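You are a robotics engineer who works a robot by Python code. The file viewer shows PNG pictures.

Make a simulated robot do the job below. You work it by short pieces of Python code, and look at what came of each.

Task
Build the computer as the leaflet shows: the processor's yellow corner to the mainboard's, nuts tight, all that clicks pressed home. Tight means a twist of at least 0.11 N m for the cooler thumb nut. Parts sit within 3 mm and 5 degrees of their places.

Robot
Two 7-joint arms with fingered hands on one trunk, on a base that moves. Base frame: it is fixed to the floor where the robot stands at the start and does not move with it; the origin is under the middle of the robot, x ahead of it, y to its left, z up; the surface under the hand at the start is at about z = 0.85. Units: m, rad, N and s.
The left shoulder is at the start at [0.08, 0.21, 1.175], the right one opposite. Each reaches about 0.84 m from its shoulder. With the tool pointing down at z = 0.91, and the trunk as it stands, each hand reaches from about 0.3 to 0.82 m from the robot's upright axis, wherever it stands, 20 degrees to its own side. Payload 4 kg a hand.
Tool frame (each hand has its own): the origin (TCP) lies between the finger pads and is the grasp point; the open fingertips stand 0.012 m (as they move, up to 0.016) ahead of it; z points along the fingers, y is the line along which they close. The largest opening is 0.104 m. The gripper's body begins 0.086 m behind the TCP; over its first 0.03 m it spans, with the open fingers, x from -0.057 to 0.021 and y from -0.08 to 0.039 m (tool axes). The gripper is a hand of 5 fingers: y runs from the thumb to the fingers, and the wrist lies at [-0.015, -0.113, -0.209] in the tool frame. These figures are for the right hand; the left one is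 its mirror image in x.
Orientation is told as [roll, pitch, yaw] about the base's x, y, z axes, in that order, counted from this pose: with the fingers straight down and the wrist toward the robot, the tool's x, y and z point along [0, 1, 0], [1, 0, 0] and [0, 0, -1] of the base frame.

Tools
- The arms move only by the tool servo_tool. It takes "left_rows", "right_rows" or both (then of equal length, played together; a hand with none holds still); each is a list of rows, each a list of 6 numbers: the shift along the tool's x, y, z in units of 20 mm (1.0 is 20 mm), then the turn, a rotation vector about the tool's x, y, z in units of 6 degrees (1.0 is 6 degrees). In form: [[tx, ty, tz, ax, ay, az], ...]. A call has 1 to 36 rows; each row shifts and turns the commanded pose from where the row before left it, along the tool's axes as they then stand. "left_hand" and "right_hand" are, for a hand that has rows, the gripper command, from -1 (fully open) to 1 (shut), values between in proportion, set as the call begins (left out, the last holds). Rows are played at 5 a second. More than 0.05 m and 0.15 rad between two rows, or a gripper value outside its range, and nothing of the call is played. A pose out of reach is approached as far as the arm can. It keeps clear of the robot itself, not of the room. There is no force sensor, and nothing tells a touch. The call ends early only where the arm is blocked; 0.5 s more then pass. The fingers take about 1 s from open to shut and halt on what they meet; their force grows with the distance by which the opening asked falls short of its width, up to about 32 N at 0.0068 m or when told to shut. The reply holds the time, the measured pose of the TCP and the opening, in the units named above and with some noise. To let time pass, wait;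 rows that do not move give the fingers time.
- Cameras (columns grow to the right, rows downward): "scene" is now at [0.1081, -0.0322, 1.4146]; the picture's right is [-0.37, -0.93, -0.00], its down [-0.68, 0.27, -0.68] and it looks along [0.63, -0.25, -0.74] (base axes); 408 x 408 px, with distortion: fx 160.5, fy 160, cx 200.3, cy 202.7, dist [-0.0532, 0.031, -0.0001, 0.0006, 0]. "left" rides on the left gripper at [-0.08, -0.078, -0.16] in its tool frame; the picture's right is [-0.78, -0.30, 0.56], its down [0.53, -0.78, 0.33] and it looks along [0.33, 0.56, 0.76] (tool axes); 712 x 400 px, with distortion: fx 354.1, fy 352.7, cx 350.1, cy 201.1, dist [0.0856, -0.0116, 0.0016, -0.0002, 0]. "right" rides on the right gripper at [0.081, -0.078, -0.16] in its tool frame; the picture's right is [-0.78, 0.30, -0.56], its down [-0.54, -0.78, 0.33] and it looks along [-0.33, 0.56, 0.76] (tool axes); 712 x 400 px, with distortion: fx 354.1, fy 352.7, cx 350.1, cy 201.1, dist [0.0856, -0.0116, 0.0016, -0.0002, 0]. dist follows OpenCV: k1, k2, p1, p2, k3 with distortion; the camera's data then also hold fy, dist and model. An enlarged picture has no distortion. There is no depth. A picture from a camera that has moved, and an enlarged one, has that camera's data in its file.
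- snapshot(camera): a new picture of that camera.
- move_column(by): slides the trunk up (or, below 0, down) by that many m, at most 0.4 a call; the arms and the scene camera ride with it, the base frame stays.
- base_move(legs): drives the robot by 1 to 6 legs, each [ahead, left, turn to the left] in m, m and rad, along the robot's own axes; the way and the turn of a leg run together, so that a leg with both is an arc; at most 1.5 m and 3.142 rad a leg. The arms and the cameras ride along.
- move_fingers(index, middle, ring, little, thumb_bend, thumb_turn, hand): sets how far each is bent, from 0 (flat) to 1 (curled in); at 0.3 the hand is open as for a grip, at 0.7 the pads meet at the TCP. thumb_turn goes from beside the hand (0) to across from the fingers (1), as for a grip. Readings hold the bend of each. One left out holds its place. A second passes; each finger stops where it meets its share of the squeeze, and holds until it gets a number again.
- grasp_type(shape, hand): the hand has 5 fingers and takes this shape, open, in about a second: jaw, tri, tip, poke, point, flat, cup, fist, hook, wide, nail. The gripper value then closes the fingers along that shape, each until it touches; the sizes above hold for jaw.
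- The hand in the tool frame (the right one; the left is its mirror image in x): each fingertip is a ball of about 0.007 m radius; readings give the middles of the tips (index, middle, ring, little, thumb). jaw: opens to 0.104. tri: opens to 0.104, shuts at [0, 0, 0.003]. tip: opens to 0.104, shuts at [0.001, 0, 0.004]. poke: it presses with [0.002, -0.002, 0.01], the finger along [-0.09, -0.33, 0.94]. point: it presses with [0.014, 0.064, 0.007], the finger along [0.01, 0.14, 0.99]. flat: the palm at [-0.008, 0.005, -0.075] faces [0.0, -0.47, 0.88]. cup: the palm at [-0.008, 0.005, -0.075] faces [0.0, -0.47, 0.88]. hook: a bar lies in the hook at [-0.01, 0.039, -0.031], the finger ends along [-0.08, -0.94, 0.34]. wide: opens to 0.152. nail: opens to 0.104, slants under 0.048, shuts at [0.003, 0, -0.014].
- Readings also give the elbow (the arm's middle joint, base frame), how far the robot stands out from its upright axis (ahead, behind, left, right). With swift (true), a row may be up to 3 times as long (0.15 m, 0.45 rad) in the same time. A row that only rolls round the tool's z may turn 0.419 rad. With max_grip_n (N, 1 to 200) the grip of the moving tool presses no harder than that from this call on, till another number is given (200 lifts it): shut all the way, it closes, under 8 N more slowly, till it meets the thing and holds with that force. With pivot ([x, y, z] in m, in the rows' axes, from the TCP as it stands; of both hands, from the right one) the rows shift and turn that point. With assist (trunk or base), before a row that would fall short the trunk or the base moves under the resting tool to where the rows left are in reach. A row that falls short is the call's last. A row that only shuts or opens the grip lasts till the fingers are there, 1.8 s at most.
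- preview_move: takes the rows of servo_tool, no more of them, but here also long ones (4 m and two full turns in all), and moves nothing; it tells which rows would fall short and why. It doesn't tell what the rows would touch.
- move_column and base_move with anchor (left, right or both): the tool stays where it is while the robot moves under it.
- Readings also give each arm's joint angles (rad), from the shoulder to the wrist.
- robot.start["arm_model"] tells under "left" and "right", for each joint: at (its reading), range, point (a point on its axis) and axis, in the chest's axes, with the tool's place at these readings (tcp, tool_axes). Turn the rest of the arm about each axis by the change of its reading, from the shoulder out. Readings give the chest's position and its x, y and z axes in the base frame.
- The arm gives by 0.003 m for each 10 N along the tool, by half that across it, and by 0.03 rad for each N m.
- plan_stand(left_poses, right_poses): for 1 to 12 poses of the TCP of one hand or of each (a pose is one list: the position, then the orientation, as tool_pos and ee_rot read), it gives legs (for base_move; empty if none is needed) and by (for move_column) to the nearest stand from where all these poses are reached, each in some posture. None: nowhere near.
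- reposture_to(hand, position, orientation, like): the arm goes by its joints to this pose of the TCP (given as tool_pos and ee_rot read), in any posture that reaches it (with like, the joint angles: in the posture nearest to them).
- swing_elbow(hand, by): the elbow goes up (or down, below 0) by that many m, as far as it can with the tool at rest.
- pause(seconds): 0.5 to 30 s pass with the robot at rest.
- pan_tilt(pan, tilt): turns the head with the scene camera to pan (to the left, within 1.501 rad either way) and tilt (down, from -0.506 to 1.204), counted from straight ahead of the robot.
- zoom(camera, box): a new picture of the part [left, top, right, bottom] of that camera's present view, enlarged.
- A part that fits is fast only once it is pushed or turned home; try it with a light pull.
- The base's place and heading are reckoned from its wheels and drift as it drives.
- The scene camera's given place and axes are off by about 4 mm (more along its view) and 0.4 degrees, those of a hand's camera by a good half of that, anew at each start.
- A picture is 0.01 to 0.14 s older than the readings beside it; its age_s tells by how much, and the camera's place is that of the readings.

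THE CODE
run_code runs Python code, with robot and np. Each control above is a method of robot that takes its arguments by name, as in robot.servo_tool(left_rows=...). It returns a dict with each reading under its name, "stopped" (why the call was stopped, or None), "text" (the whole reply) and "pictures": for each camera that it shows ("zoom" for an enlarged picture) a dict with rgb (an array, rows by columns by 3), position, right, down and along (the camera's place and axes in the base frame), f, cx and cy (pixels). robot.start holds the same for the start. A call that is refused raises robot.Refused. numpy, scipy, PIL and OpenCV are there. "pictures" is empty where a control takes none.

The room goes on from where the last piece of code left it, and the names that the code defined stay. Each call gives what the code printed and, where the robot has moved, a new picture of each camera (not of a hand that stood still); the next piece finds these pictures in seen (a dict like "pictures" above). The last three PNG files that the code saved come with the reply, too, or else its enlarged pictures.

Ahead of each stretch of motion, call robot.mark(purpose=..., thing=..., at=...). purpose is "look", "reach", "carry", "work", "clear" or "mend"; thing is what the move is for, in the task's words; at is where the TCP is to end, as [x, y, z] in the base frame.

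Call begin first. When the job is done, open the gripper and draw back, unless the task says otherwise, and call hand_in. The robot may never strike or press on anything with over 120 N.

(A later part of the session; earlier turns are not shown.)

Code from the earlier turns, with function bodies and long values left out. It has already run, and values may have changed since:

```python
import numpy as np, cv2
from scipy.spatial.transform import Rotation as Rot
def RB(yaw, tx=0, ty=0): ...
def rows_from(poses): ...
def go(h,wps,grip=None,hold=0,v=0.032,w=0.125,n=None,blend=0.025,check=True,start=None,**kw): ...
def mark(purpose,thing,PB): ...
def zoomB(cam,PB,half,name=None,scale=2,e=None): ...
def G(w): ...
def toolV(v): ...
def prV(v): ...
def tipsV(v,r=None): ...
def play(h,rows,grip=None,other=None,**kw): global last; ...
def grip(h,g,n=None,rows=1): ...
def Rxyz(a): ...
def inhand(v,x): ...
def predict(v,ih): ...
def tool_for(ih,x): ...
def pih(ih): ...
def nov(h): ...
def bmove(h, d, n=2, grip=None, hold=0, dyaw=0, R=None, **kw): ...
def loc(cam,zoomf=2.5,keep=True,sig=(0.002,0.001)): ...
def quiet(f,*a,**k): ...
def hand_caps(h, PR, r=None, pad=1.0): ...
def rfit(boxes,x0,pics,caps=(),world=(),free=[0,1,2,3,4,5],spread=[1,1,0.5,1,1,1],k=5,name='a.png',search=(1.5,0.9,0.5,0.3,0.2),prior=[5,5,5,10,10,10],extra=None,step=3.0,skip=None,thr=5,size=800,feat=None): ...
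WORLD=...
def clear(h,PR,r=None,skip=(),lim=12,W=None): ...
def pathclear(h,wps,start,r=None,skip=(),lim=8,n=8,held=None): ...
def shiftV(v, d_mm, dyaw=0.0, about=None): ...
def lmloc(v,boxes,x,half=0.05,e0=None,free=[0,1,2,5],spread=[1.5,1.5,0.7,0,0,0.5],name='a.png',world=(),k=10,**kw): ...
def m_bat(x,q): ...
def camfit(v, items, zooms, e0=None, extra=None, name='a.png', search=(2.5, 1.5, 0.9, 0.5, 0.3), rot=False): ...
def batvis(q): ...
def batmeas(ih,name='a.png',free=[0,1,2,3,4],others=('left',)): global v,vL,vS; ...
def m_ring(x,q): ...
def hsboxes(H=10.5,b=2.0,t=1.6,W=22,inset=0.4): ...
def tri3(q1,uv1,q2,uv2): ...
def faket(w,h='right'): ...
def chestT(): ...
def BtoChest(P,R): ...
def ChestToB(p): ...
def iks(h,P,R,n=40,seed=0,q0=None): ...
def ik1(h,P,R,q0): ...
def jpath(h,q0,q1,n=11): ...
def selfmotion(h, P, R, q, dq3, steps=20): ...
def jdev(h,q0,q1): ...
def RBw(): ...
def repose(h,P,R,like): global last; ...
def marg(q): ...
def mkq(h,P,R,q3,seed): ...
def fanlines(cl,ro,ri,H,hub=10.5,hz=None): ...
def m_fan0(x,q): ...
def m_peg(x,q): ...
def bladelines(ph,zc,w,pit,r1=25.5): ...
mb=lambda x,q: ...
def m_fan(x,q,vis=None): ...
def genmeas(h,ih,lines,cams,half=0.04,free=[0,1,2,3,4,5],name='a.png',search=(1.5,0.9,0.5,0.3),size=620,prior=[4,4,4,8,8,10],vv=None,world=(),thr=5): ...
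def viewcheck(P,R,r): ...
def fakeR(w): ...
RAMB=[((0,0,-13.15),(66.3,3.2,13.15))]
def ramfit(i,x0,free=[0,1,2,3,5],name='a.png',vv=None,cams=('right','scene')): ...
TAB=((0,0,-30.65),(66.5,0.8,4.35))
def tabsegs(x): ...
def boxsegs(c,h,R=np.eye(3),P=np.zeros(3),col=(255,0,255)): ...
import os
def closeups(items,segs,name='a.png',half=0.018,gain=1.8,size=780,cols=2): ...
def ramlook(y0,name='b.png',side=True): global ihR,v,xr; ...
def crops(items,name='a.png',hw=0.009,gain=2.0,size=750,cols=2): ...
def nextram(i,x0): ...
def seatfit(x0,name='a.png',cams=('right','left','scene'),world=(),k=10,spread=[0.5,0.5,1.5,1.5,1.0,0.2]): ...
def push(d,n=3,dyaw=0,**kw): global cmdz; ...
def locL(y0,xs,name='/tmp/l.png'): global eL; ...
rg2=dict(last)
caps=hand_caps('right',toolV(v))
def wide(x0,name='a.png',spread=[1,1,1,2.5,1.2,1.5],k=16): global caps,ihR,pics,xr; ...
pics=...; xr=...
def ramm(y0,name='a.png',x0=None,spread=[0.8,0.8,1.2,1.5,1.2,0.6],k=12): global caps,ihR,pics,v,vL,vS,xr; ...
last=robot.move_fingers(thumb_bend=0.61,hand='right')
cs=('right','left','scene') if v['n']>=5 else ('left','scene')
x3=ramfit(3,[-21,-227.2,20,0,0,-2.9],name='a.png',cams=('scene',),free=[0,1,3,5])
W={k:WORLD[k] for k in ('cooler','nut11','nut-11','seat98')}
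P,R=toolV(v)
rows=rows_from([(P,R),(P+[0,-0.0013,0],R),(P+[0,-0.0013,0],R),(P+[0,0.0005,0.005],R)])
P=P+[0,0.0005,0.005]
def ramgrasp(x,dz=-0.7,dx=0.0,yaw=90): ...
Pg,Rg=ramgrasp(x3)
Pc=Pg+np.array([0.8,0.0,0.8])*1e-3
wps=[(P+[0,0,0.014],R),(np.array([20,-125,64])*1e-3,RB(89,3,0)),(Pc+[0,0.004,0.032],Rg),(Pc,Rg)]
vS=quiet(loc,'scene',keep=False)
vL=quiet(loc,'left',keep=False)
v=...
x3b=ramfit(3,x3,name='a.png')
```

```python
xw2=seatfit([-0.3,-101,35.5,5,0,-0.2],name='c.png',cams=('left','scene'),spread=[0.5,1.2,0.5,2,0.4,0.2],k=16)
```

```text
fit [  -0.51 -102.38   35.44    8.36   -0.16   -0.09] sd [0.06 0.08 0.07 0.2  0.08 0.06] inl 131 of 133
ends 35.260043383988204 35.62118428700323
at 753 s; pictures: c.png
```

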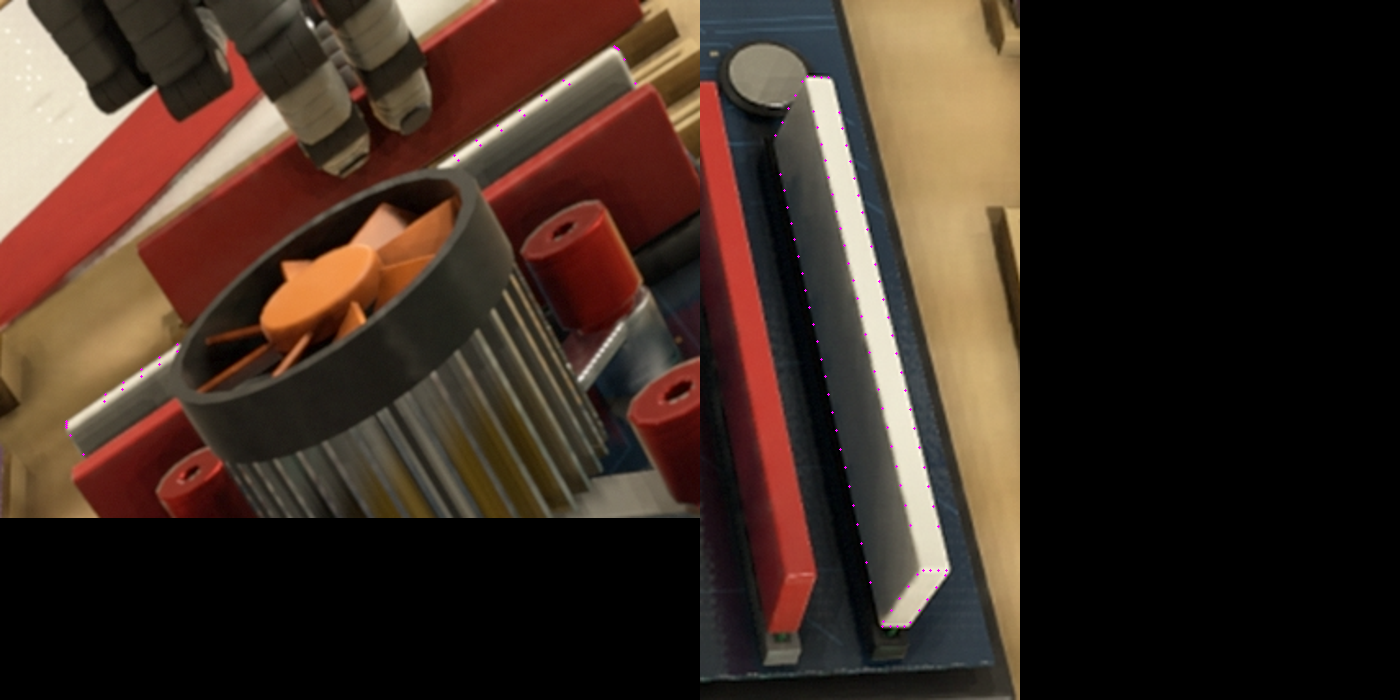

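```python
WORLD['seat-98']=[np.array([-0.3,-101.5,21.4]),np.array([66.4,4.3,14.3]),0.0]
mark('reach','red memory stick',toolV(v)[0])
grip('right',1,14,rows=1)
P,R=toolV(v)
WORLD.pop('ram3',None); Y0=73.9
ihR=(np.array([0.0002,-0.0005,-0.0015]),RB(0).T@Rxyz([-2.0,0.3,-89.5]))
print(np.round(predict(v,ihR),2))
wps=[(P+[0,0,0.030],R),tool_for(ihR,[-15,-180,85,0,0,-2]),tool_for(ihR,[-5,-100,118,0,0,0]),tool_for(ihR,[0,40,120,0,0,0]),tool_for(ihR,[0,Y0-2,104,0,0,0]),tool_for(ihR,[0,Y0-1,80,0,-1,0]),tool_for(ihR,[-0.5,Y0-0.5,50.0,0,-2,0])]
pathclear('right',wps,toolV(v),held=(ihR,RAMB+[TAB]),lim=12)
```

```text
t 754.1 stopped None right w 0.0037 q [1.162, 0.983, -1.302, 1.417, 1.6, -1.597, -1.391] elbowB [-0.312 -0.384  0.179]
right B mm [ -23.75 -224.94   19.6 ] rpy [ 0.01 -1.17 87.09]
   tips [0.0099, 0.0072, 0.0046] [-0.0087, 0.0071, 0.0039] [0.0, -0.0099, 0.0023]
[ -21.16 -227.37   19.3    -0.82    0.29   -2.55]
    (np.float64(-3.2), 'held:ramh3', [-21.0, -227.0, 18.0])
    (10.5, 'cooler:th_mid', [-0.0, 74.0, 49.0])
    (8.0, 'seat98:idx_tip', [-0.0, 74.0, 49.0])
    (np.float64(6.0), 'held:rs74', [-0.0, 74.0, 49.0])
at 754 s; pictures: scene, right
```

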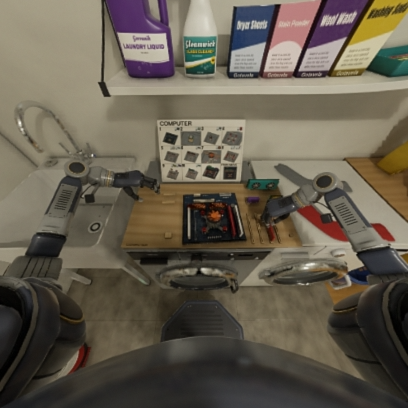

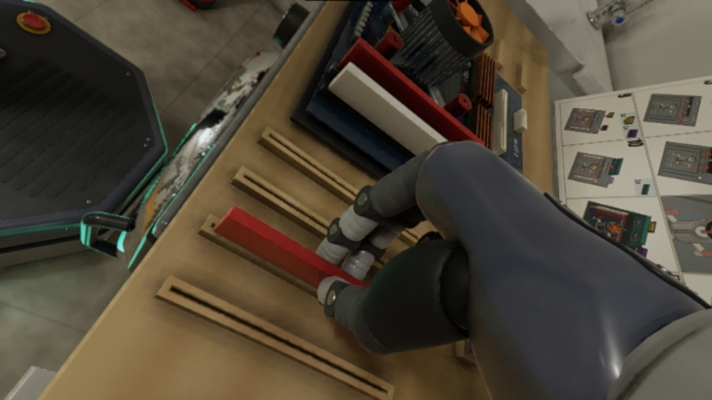

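```python
mark('carry','red memory stick',wps[-1][0])
go('right',wps,start=toolV(v),blend=0.015)
print(last['right_fingertips']); cmdz=wps[-1][0][2]*1e3
v=quiet(loc,'right'); vS=quiet(loc,'scene',keep=False); vL=quiet(loc,'left',keep=False); prV(v)
wide(predict(v,ihR),k=24,spread=[1,1,1,2.5,1.2,2])
closeups((('scene',vS,(-62,Y0,12)),('right',v,(-60,Y0,12))),tabsegs(xr)+boxsegs((0,Y0,7),(66.8,1.9,0),col=(0,255,255)),name='b.png',gain=2.0); os.remove('/tmp/t.png')
```

```text
t 757.6 stopped None right w 0.0035 q [0.463, 1.047, -1.344, 1.55, 1.415, -1.197, -0.696] elbowB [-0.163 -0.287  0.196]
right B mm [-4.33 75.41 50.52] rpy [-2.26 -1.68 89.71]
[[0.0099, 0.0072, 0.0046], [-0.0087, 0.0071, 0.0039], [-0.0248, -0.0039, -0.066], [-0.0373, -0.0046, -0.0702], [0.0, -0.0099, 0.0023]]
right by pads: B mm [-1.63 74.05 50.15] rpy [-2.2  -1.64 89.71]
fit [-1.33 72.48 51.92 -0.03 -1.46 -0.12] sd [0.06 0.06 0.16 0.13 0.21 0.07] inl 110 of 131
in hand mm [-0.37 -1.52 -1.8 ] rot [ -1.66   0.75 -89.79]
n 15 13 3
at 758 s; pictures: scene, right, a.png, b.png
```

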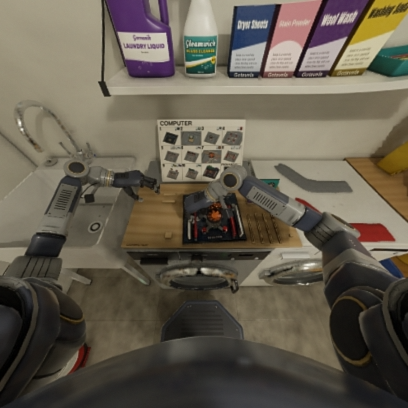

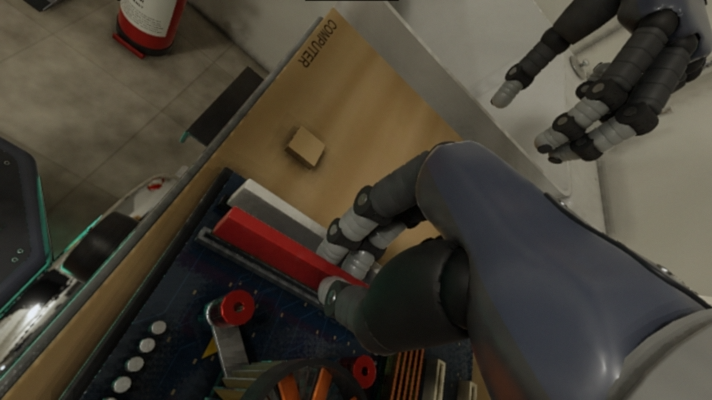

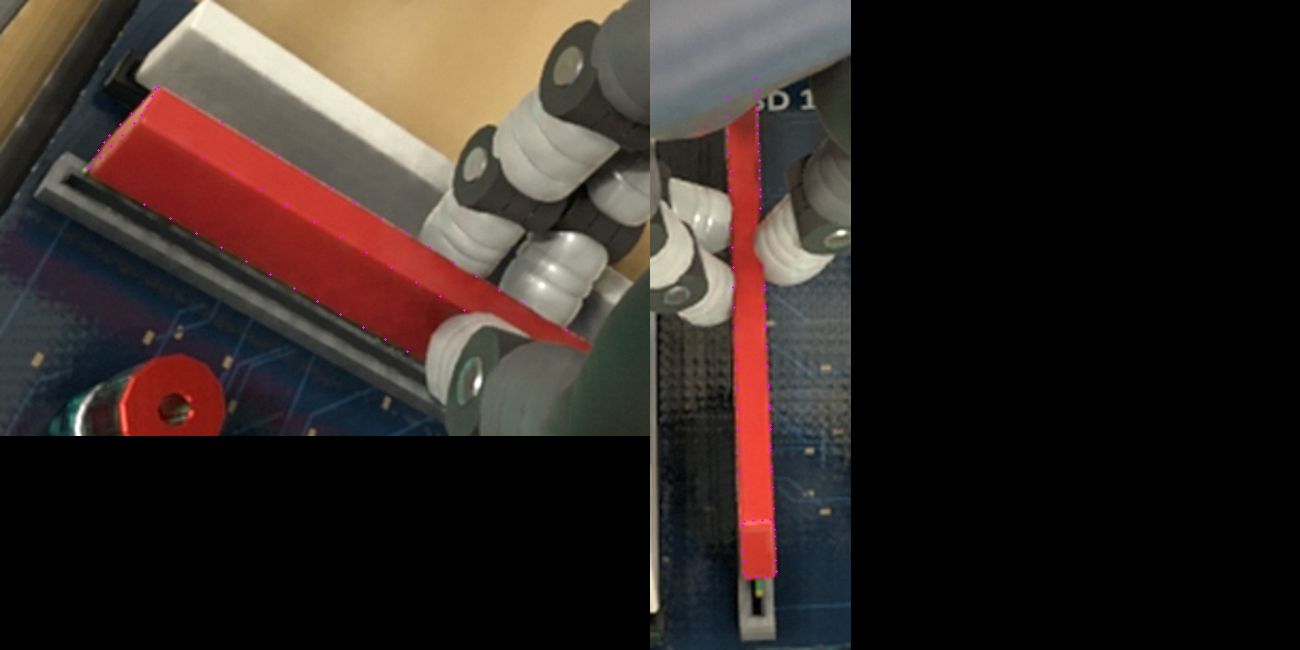

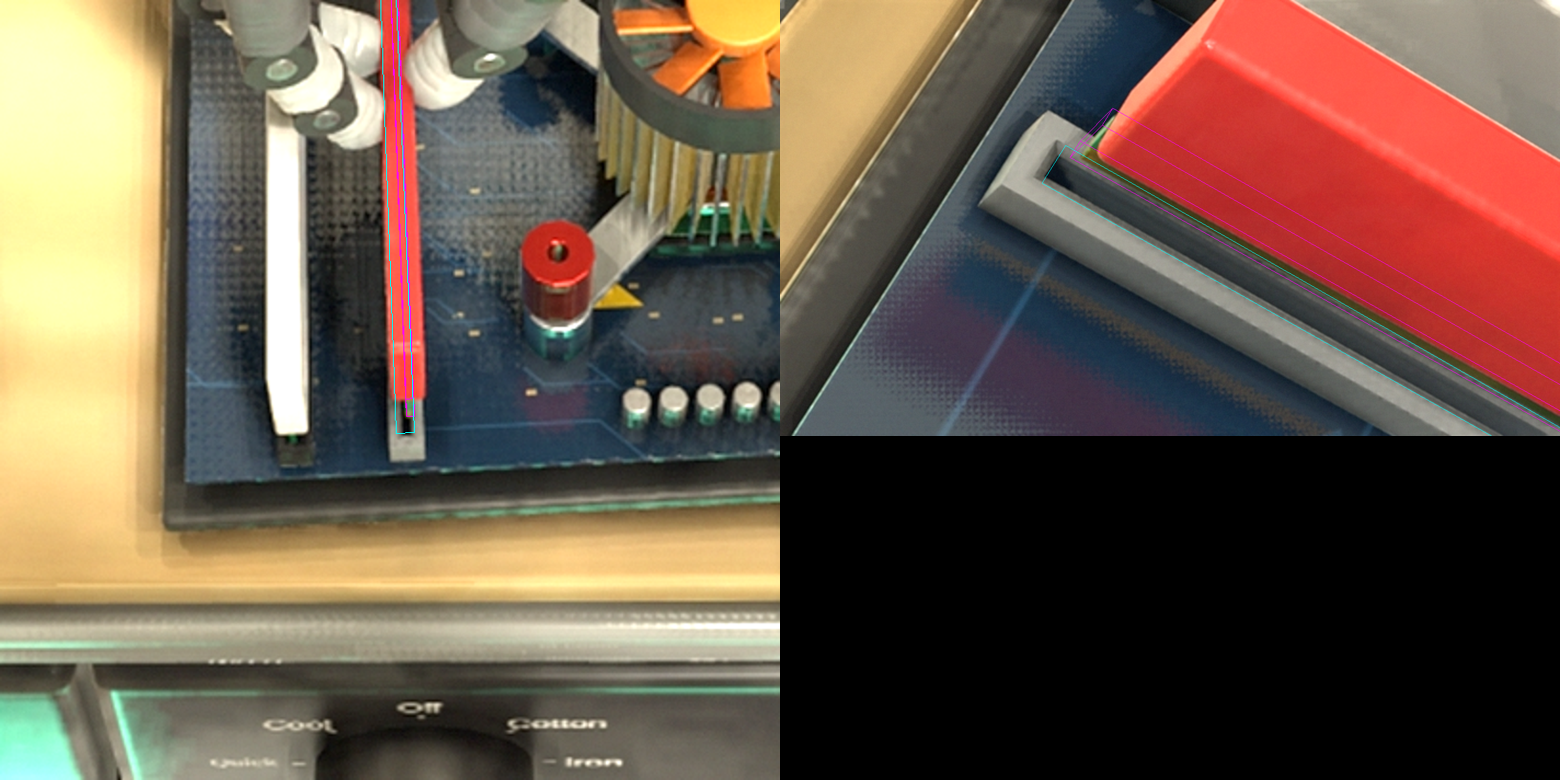

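```python
w1=tool_for(ihR,[-0.6,72.75,44.8,1.8,-1.2,-0.15])
mark('carry','red memory stick',w1[0]); cmdz=w1[0][2]*1e3
go('right',[w1],start=toolV(v),n=2)
ramm(Y0)
closeups((('scene',vS,(-62,Y0,12)),('right',v,(-60,Y0,12))),tabsegs(xr)+boxsegs((0,Y0,7),(66.8,1.9,0),col=(0,255,255)),name='b.png',gain=2.0); os.remove('/tmp/t.png')
def tabc(x): return np.array(x[:3])+Rxyz(x[3:6])@np.array([0,0,-35.5])
print(tabc(xr))
```

```text
t 758.3 stopped None right w 0.0035 q [0.483, 1.021, -1.356, 1.541, 1.435, -1.162, -0.74] elbowB [-0.17  -0.291  0.188]
right B mm [-2.02 76.47 44.86] rpy [-2.21 -3.71 89.74]
right by pads: B mm [-0.84 74.11 43.38] rpy [-2.22 -3.68 89.72]
fit [-0.53 72.86 44.26  3.08 -2.19 -0.24] sd [0.06 0.07 0.2  0.24 0.19 0.09] inl 101 of 118
in hand mm [-0.35 -1.19 -0.94] rot [ -0.59   0.04 -89.81]
ends 41.71 46.80 cmd z 43.08 defl 0.30 n 14 0 17
[ 0.8337 74.7634  8.8326]
at 758 s; pictures: scene, right, a.png, b.png
```

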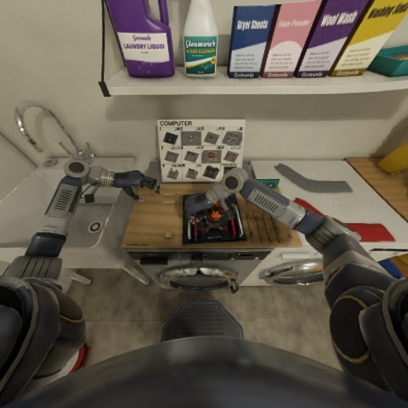

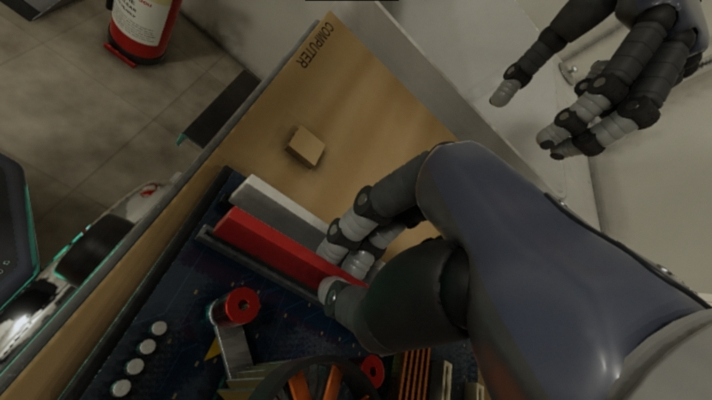

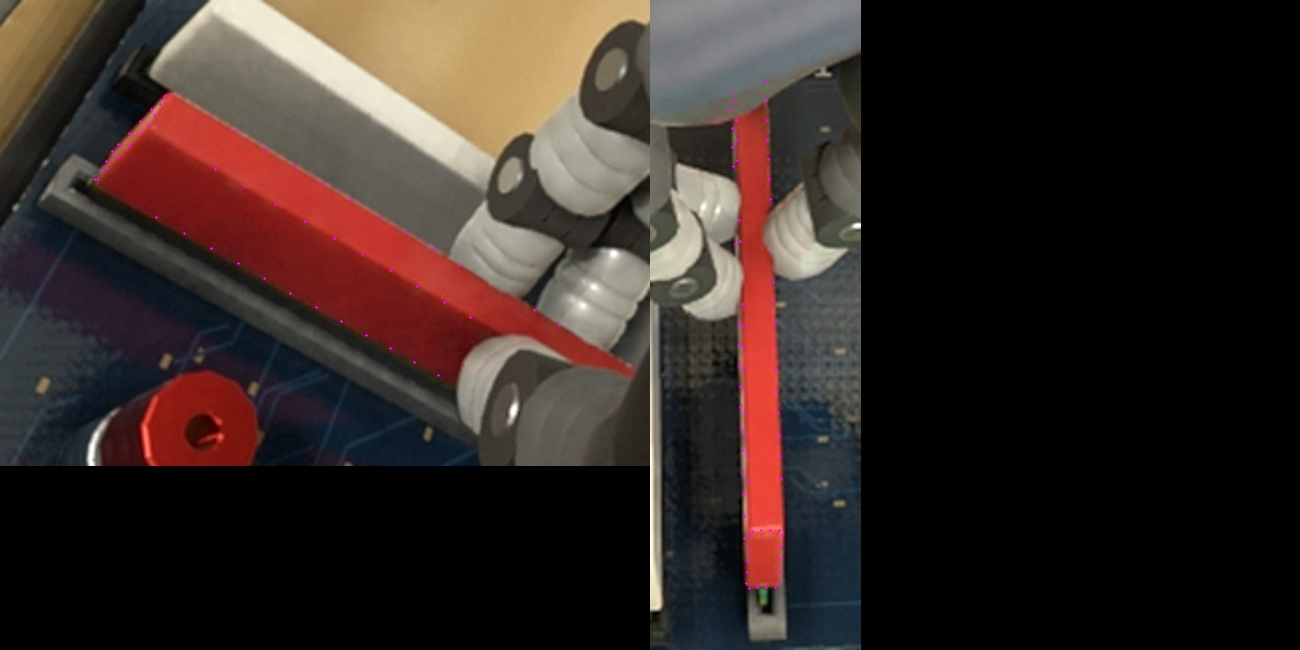

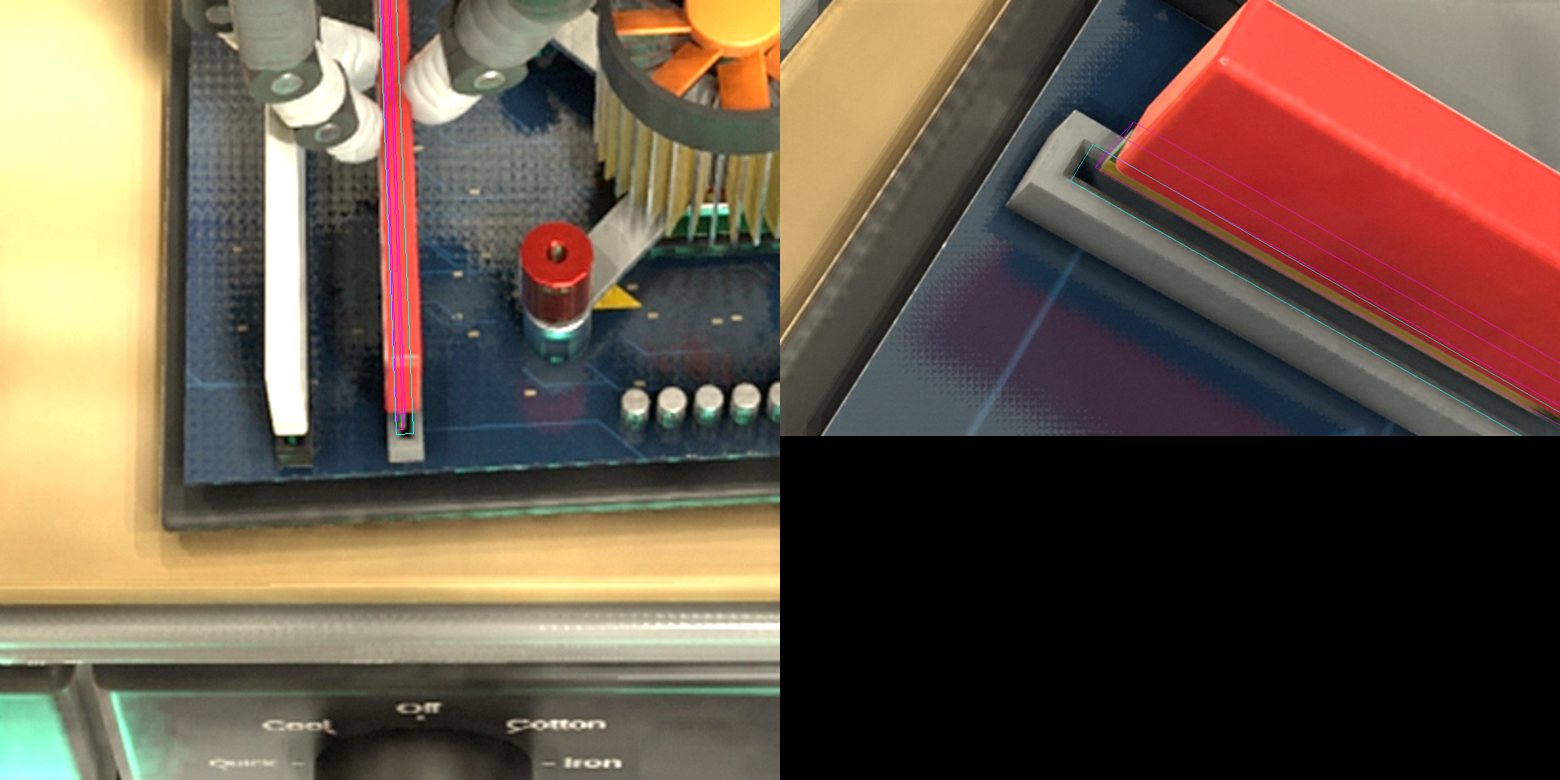

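```python
ihR=inhand(v,np.array([-0.53,72.75,44.7,2.4,-1.8,-0.2]))
w1=tool_for(ihR,[-0.75,72.5,42.0,2.2,-1.0,-0.15]); w2=tool_for(ihR,[-0.2,72.4,38.0,2.2,0.0,-0.15])
mark('work','red memory stick',w2[0]); cmdz=w2[0][2]*1e3
rows=rows_from([toolV(v),w1,w2]); play('right',[list(map(float,r)) for r in rows])
ramm(Y0,x0=[-0.2,72.7,41,2,-0.3,-0.2]); print(tabc(xr))
crops((('left',nov('left'),(-64,Y0,8)),('left',nov('left'),(64,Y0,8))),hw=0.03,name='b.png')
```

```text
t 759.2 stopped None right w 0.0036 q [0.469, 1.018, -1.347, 1.503, 1.463, -1.175, -0.756] elbowB [-0.168 -0.288  0.187]
right B mm [-4.2  77.46 40.31] rpy [-0.27 -3.89 89.54]
right by pads: B mm [-1.28 74.92 39.7 ] rpy [-0.26 -3.84 89.6 ]
fit [-1.28 74.17 40.95 -0.48 -1.52 -0.34] sd [0.07 0.07 0.19 0.2  0.19 0.09] inl 79 of 103
in hand mm [-0.01 -0.67 -1.3 ] rot [ -4.32  -1.25 -89.83]
ends 39.19 42.72 cmd z 36.69 defl 3.01 n 13 0 18
[-0.3424 73.8636  5.4676]
at 759 s; pictures: scene, right, a.png, b.png
```

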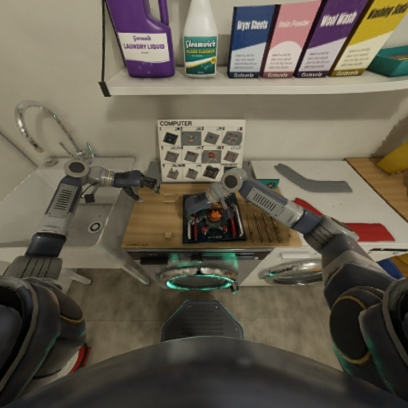

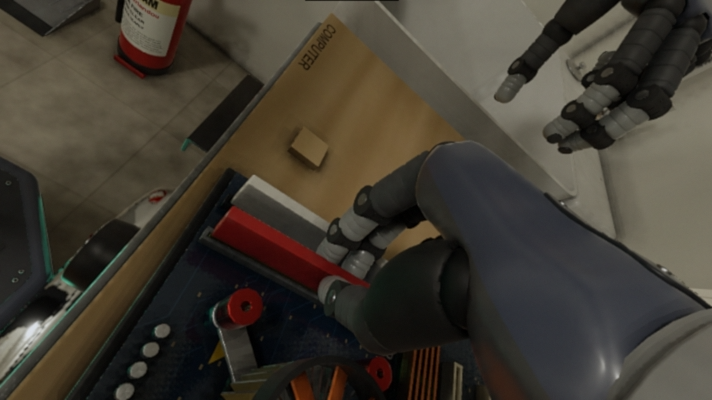

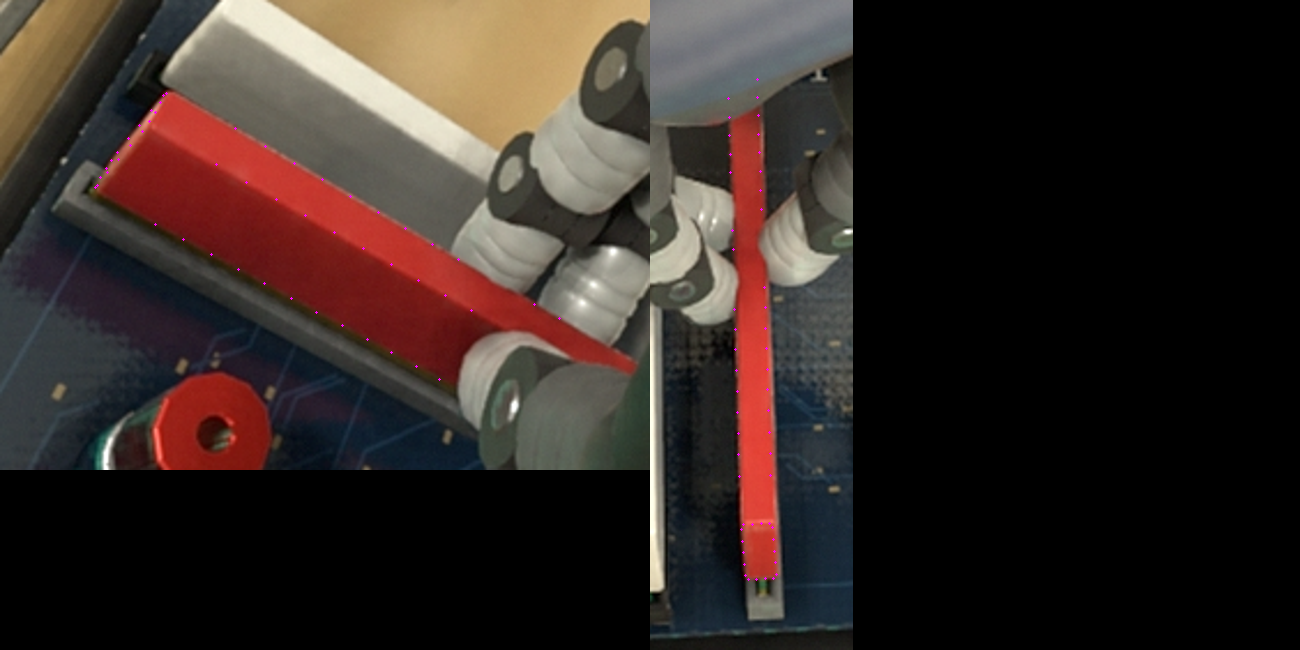

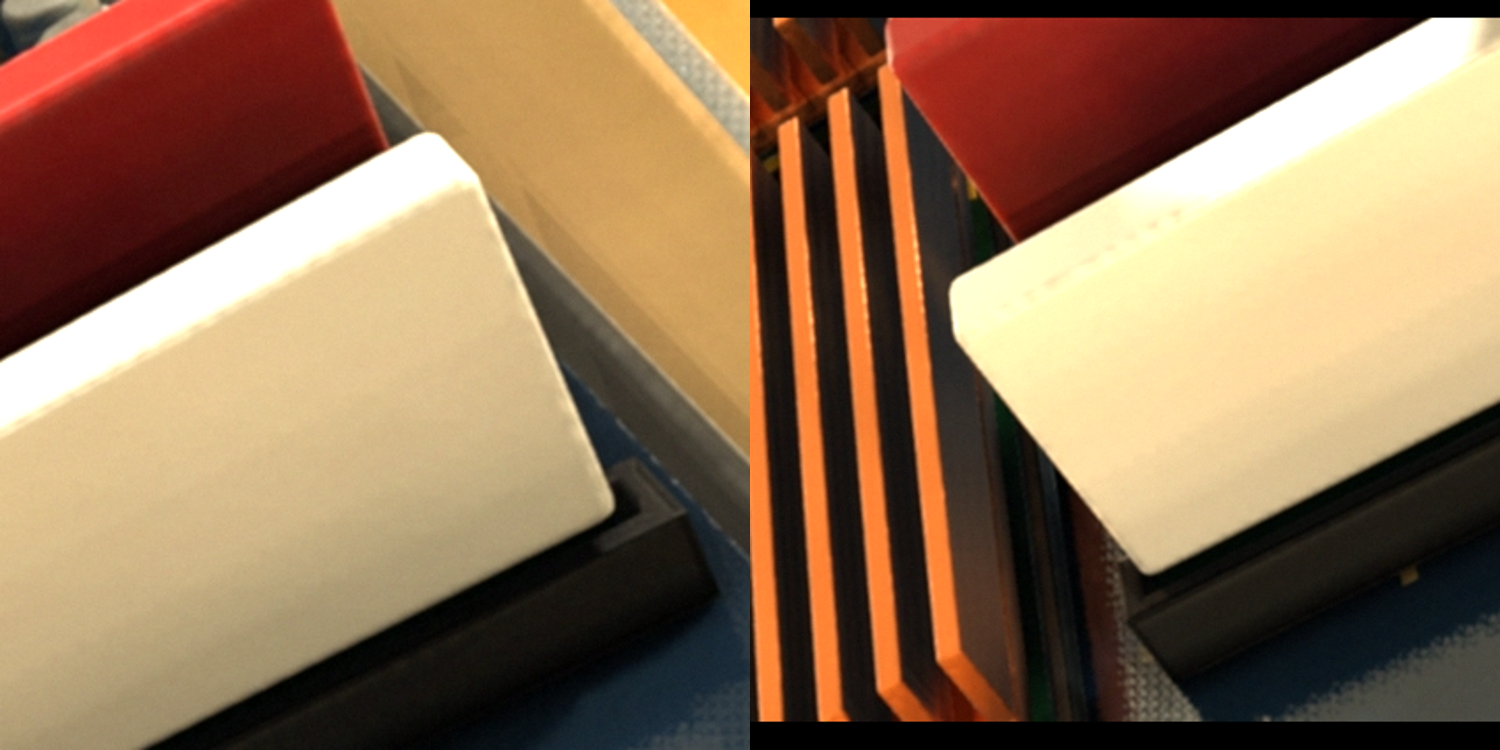

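```python
XW=np.array([-0.2,98.08,35.5,-0.88,0.0,-0.33])
def locL2():
    vv=quiet(loc,'left',keep=False)
    if vv.get('n',0)>=8: return vv
    vv=nov('left'); caps=hand_caps('right',toolV(v))
    q=zoomB('left',XW[:3]*1e-3-[0,0,0.012],0.075,None,2,e=vv['e'])
    xf=quiet(rfit,RAMB,XW,[q],caps,[],free=[0,2,4],spread=[2,0,2,0,0.3,0],k=14,name='/tmp/l.png',search=(2.5,1.5,0.9,0.5,0.3),step=4); os.remove('/tmp/l.png')
    shiftV(vv,XW[:3]-xf[:3]); vv['n']=9; vv['dry']=xf[4]; print('left by white',np.round(xf,2)); return vv
def ramm2(x0,name='a.png',spread=[0.8,0.8,1.2,1.5,1.2,0.4],k=14):
    global v,vL,vS,xr,ihR,pics,caps
    v=quiet(loc,'right'); prV(v); x0=np.array(x0,float)
    vS=quiet(loc,'scene',keep=False); vL=locL2(); cams=[('right',v),('scene',vS),('left',vL)]
    pics=[zoomB(c,x0[:3]*1e-3-[0,0,0.012],0.075,None,2,e=vv['e']) for c,vv in cams]
    caps=hand_caps('right',toolV(v))+hand_caps('left',toolV(vL))
    wl=[(b[0],b[1]*([0.85,0.85,1] if len(b)>3 else 1)) for k_,b in WORLD.items() if k_!='board' and not (k_.startswith('seat') and abs(b[0][1]-x0[1])<5)]
    xr=rfit(RAMB,x0,pics,caps,wl,spread=spread,k=k,name=name,step=5,size=650)
    ihR=inhand(v,xr); pih(ihR)
    print('ends %.2f %.2f'%(xr[2]+66.5*np.sin(np.radians(xr[4])),xr[2]-66.5*np.sin(np.radians(xr[4]))),'cmd z %.2f defl %.2f'%(cmdz,toolV(v)[0][2]*1e3-cmdz),'n',v.get('n'),vS.get('n'),'tab',np.round(tabc(xr),2))
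ramm2([-0.8,74,41,0,-0.8,-0.3])
crops((('right',v,(64,Y0,8)),('right',v,(-64,Y0,8))),hw=0.014,name='b.png')
```

```text
right by pads: B mm [-1.27 74.93 39.69] rpy [-0.26 -3.83 89.59]
left by white [-1.99 98.08 36.53 -0.88  0.18 -0.33]
fit [-1.3  73.92 41.4  -0.88 -1.54 -0.53] sd [0.05 0.06 0.05 0.2  0.07 0.07] inl 129 of 169
in hand mm [ 0.01 -0.89 -1.77] rot [ -4.71  -1.28 -90.02]
ends 39.61 43.18 cmd z 36.69 defl 3.01 n 13 18 tab [-0.35 73.36  5.91]
at 759 s; pictures: a.png, b.png
```

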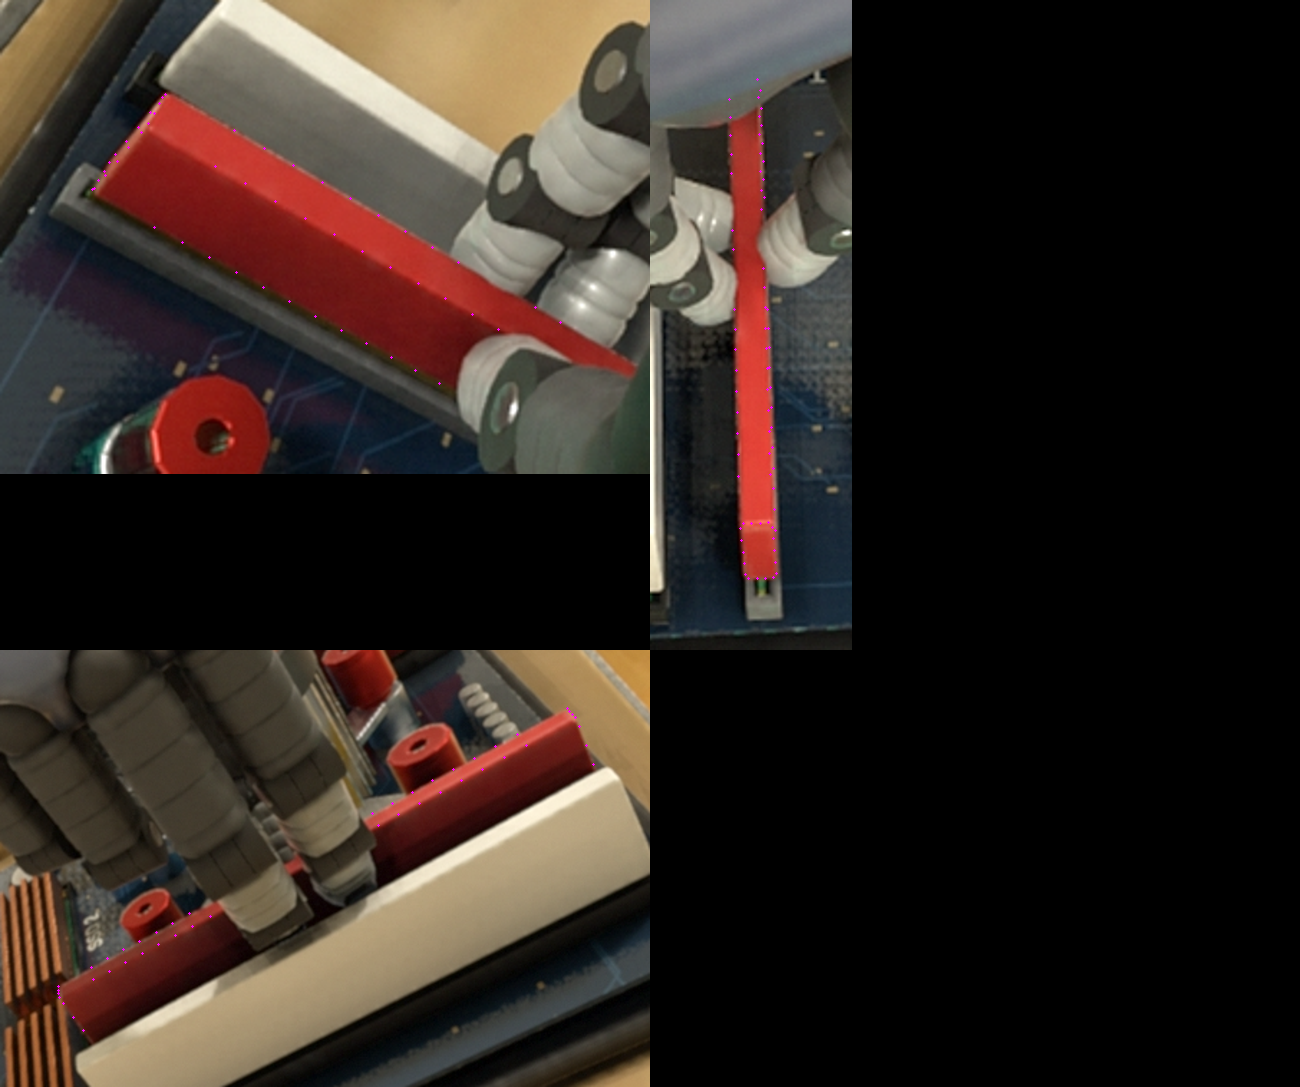

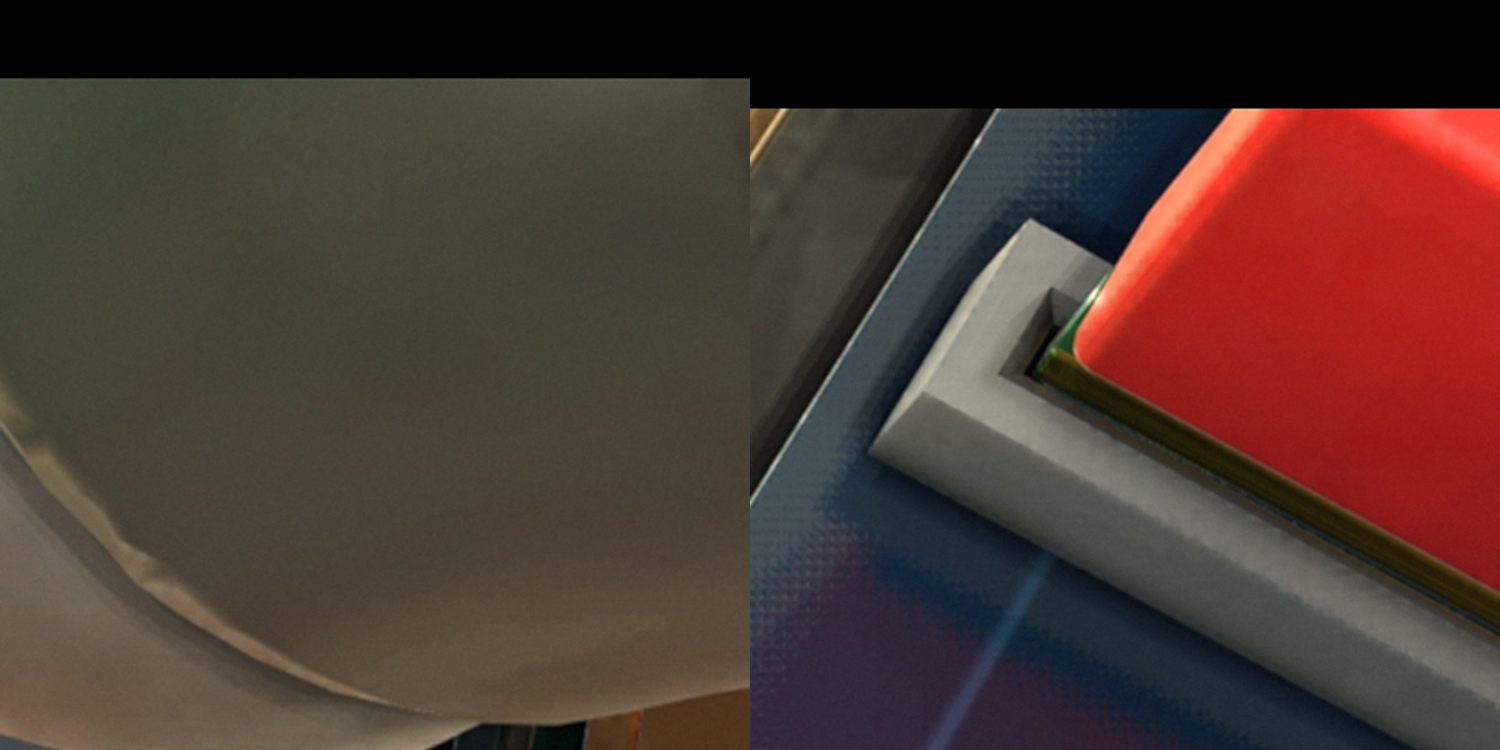

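```python
P,R=toolV(v); R2=Rot.from_euler('xy',[1.5,1.8],degrees=True).as_matrix()@R; P2=P+np.array([1.2,-1.8,-8])*1e-3; cmdz-=8
mark('work','red memory stick',P+[0,0,-0.003])
rows=rows_from([(P,R),(P,R),(0.7*P+0.3*P2,R2),(0.3*P+0.7*P2,R2),(P2,R2)]); play('right',[list(map(float,r)) for r in rows],1,max_grip_n=30)
print(last['right_fingertips'])
ramm2([-0.3,73,39,1,-0.3,-0.3],spread=[0.6,0.8,1.5,1.5,1,0.3])
```

```text
t 760.1 stopped None right w 0.0023 q [0.476, 0.997, -1.333, 1.47, 1.499, -1.18, -0.801] elbowB [-0.172 -0.286  0.179]
right B mm [-1.74 76.1  37.87] rpy [ 1.23 -5.67 89.53]
[[0.0099, 0.0072, 0.0046], [-0.0084, 0.0076, 0.0042], [-0.0248, -0.0039, -0.066], [-0.0373, -0.0046, -0.0702], [0.0002, -0.0078, 0.0018]]
right by pads: B mm [-0.41 73.89 36.99] rpy [ 1.23 -5.61 89.5 ]
left by white [ 0.2  98.08 35.27 -0.88  0.21 -0.33]
fit [-0.89 73.48 39.67  1.62 -0.79 -0.29] sd [0.05 0.05 0.06 0.18 0.07 0.07] inl 130 of 170
in hand mm [ 0.54 -0.15 -2.69] rot [ -4.    -2.   -89.72]
ends 38.76 40.58 cmd z 28.69 defl 8.30 n 9 16 tab [-0.4  74.48  4.19]
at 760 s; pictures: scene, a.png
```

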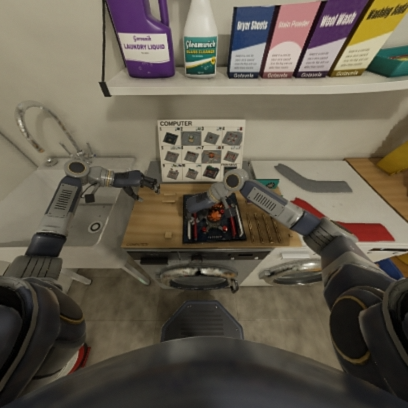

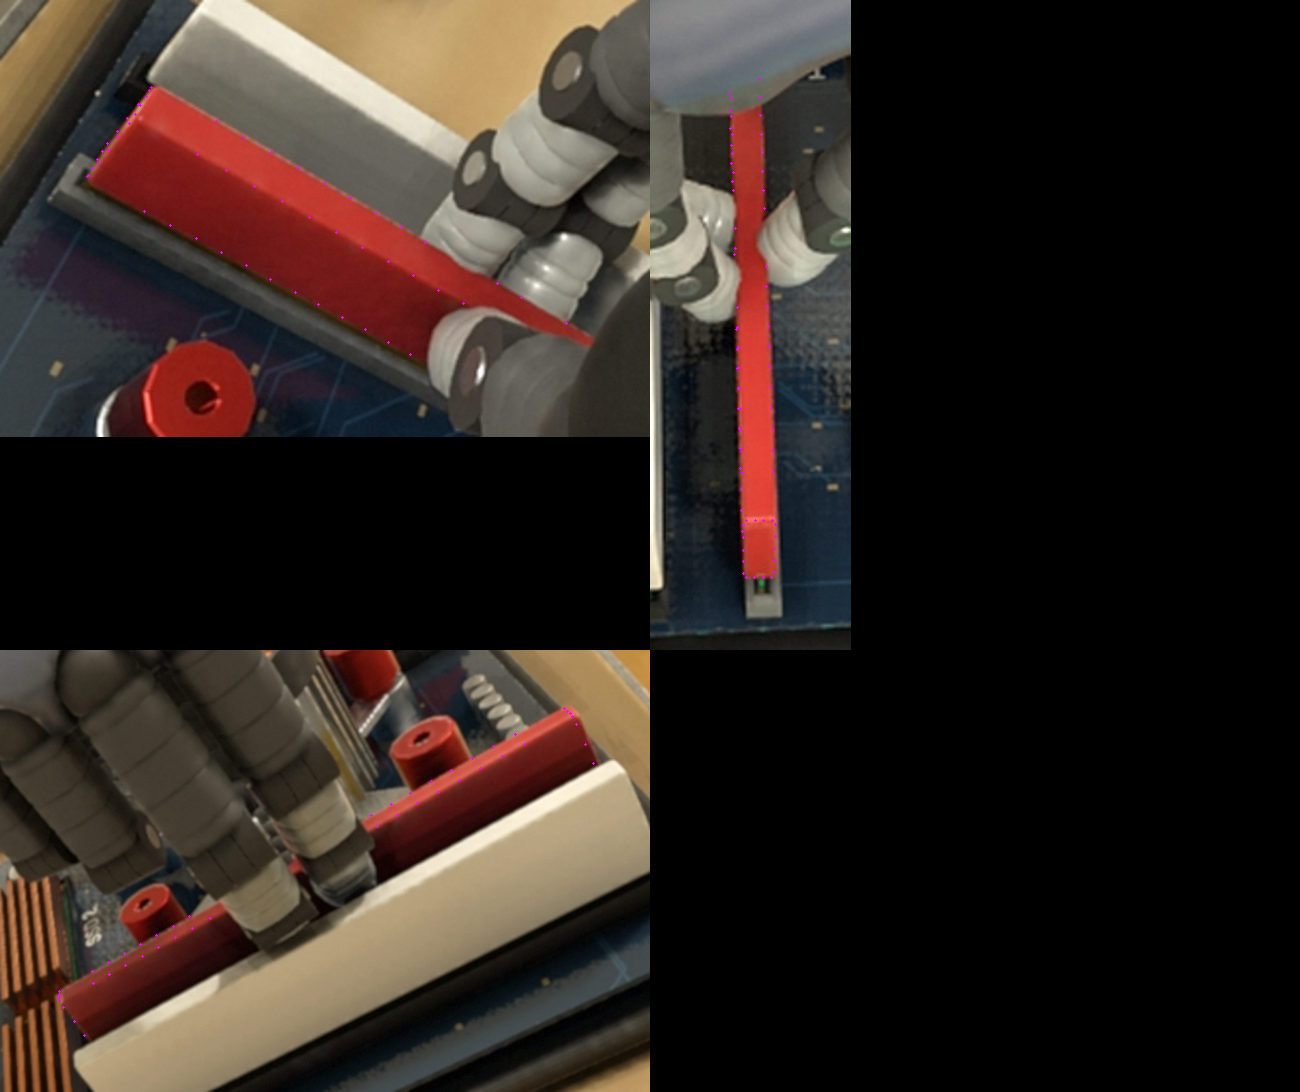

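```python
P,R=toolV(v)
mark('work','red memory stick',P+[0,0,-0.001])
d1=np.array([0.2,-0.9,-3.2])*1e-3; d2=d1+np.array([0,0.6,11.3])*1e-3; cmdz+=d2[2]*1e3
rows=rows_from([(P,R),(P+d1,R),(P+d1,R),(P+(d1+d2)/2,R),(P+d2,R)]); play('right',[list(map(float,r)) for r in rows])
print(last['right_fingertips'])
ramm2([-0.5,73,38.5,1.5,-0.5,-0.3],spread=[0.6,0.8,1.5,1.5,1,0.3])
xw=seatfit(XW,name='b.png',cams=('right','scene'),world=[(xr[:3]-[0,0,13],np.array([66,3.2,13]))],spread=[0.5,1.2,0.5,2,0.4,0.2],k=10)
```

```text
t 761.3 stopped None right w 0.0021 q [0.473, 1.0, -1.328, 1.471, 1.497, -1.192, -0.794] elbowB [-0.171 -0.289  0.18 ]
right B mm [-2.06 76.09 37.5 ] rpy [ 1.46 -5.2  89.59]
[[0.0099, 0.0072, 0.0046], [-0.0084, 0.0076, 0.0042], [-0.0248, -0.0039, -0.066], [-0.0373, -0.0046, -0.0702], [0.0011, -0.0077, 0.002]]
right by pads: B mm [ 0.2  73.21 36.88] rpy [ 1.48 -5.2  89.59]
left by white [-3.23 98.08 35.21 -0.88  0.24 -0.33]
fit [-0.76 72.6  38.8   2.39 -0.61 -0.18] sd [0.05 0.05 0.06 0.21 0.07 0.08] inl 141 of 168
in hand mm [ 1.   -0.44 -1.94] rot [ -2.81  -2.07 -89.71]
ends 38.09 39.52 cmd z 36.79 defl 0.10 n 11 15 tab [-0.37 74.08  3.34]
fit [-0.47 98.21 35.75 -1.16 -0.15 -0.31] sd [0.06 0.1  0.17 0.17 0.18 0.12] inl 99 of 100
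ends 35.57632801623049 35.914525759639375
at 761 s; pictures: scene, a.png, b.png
```

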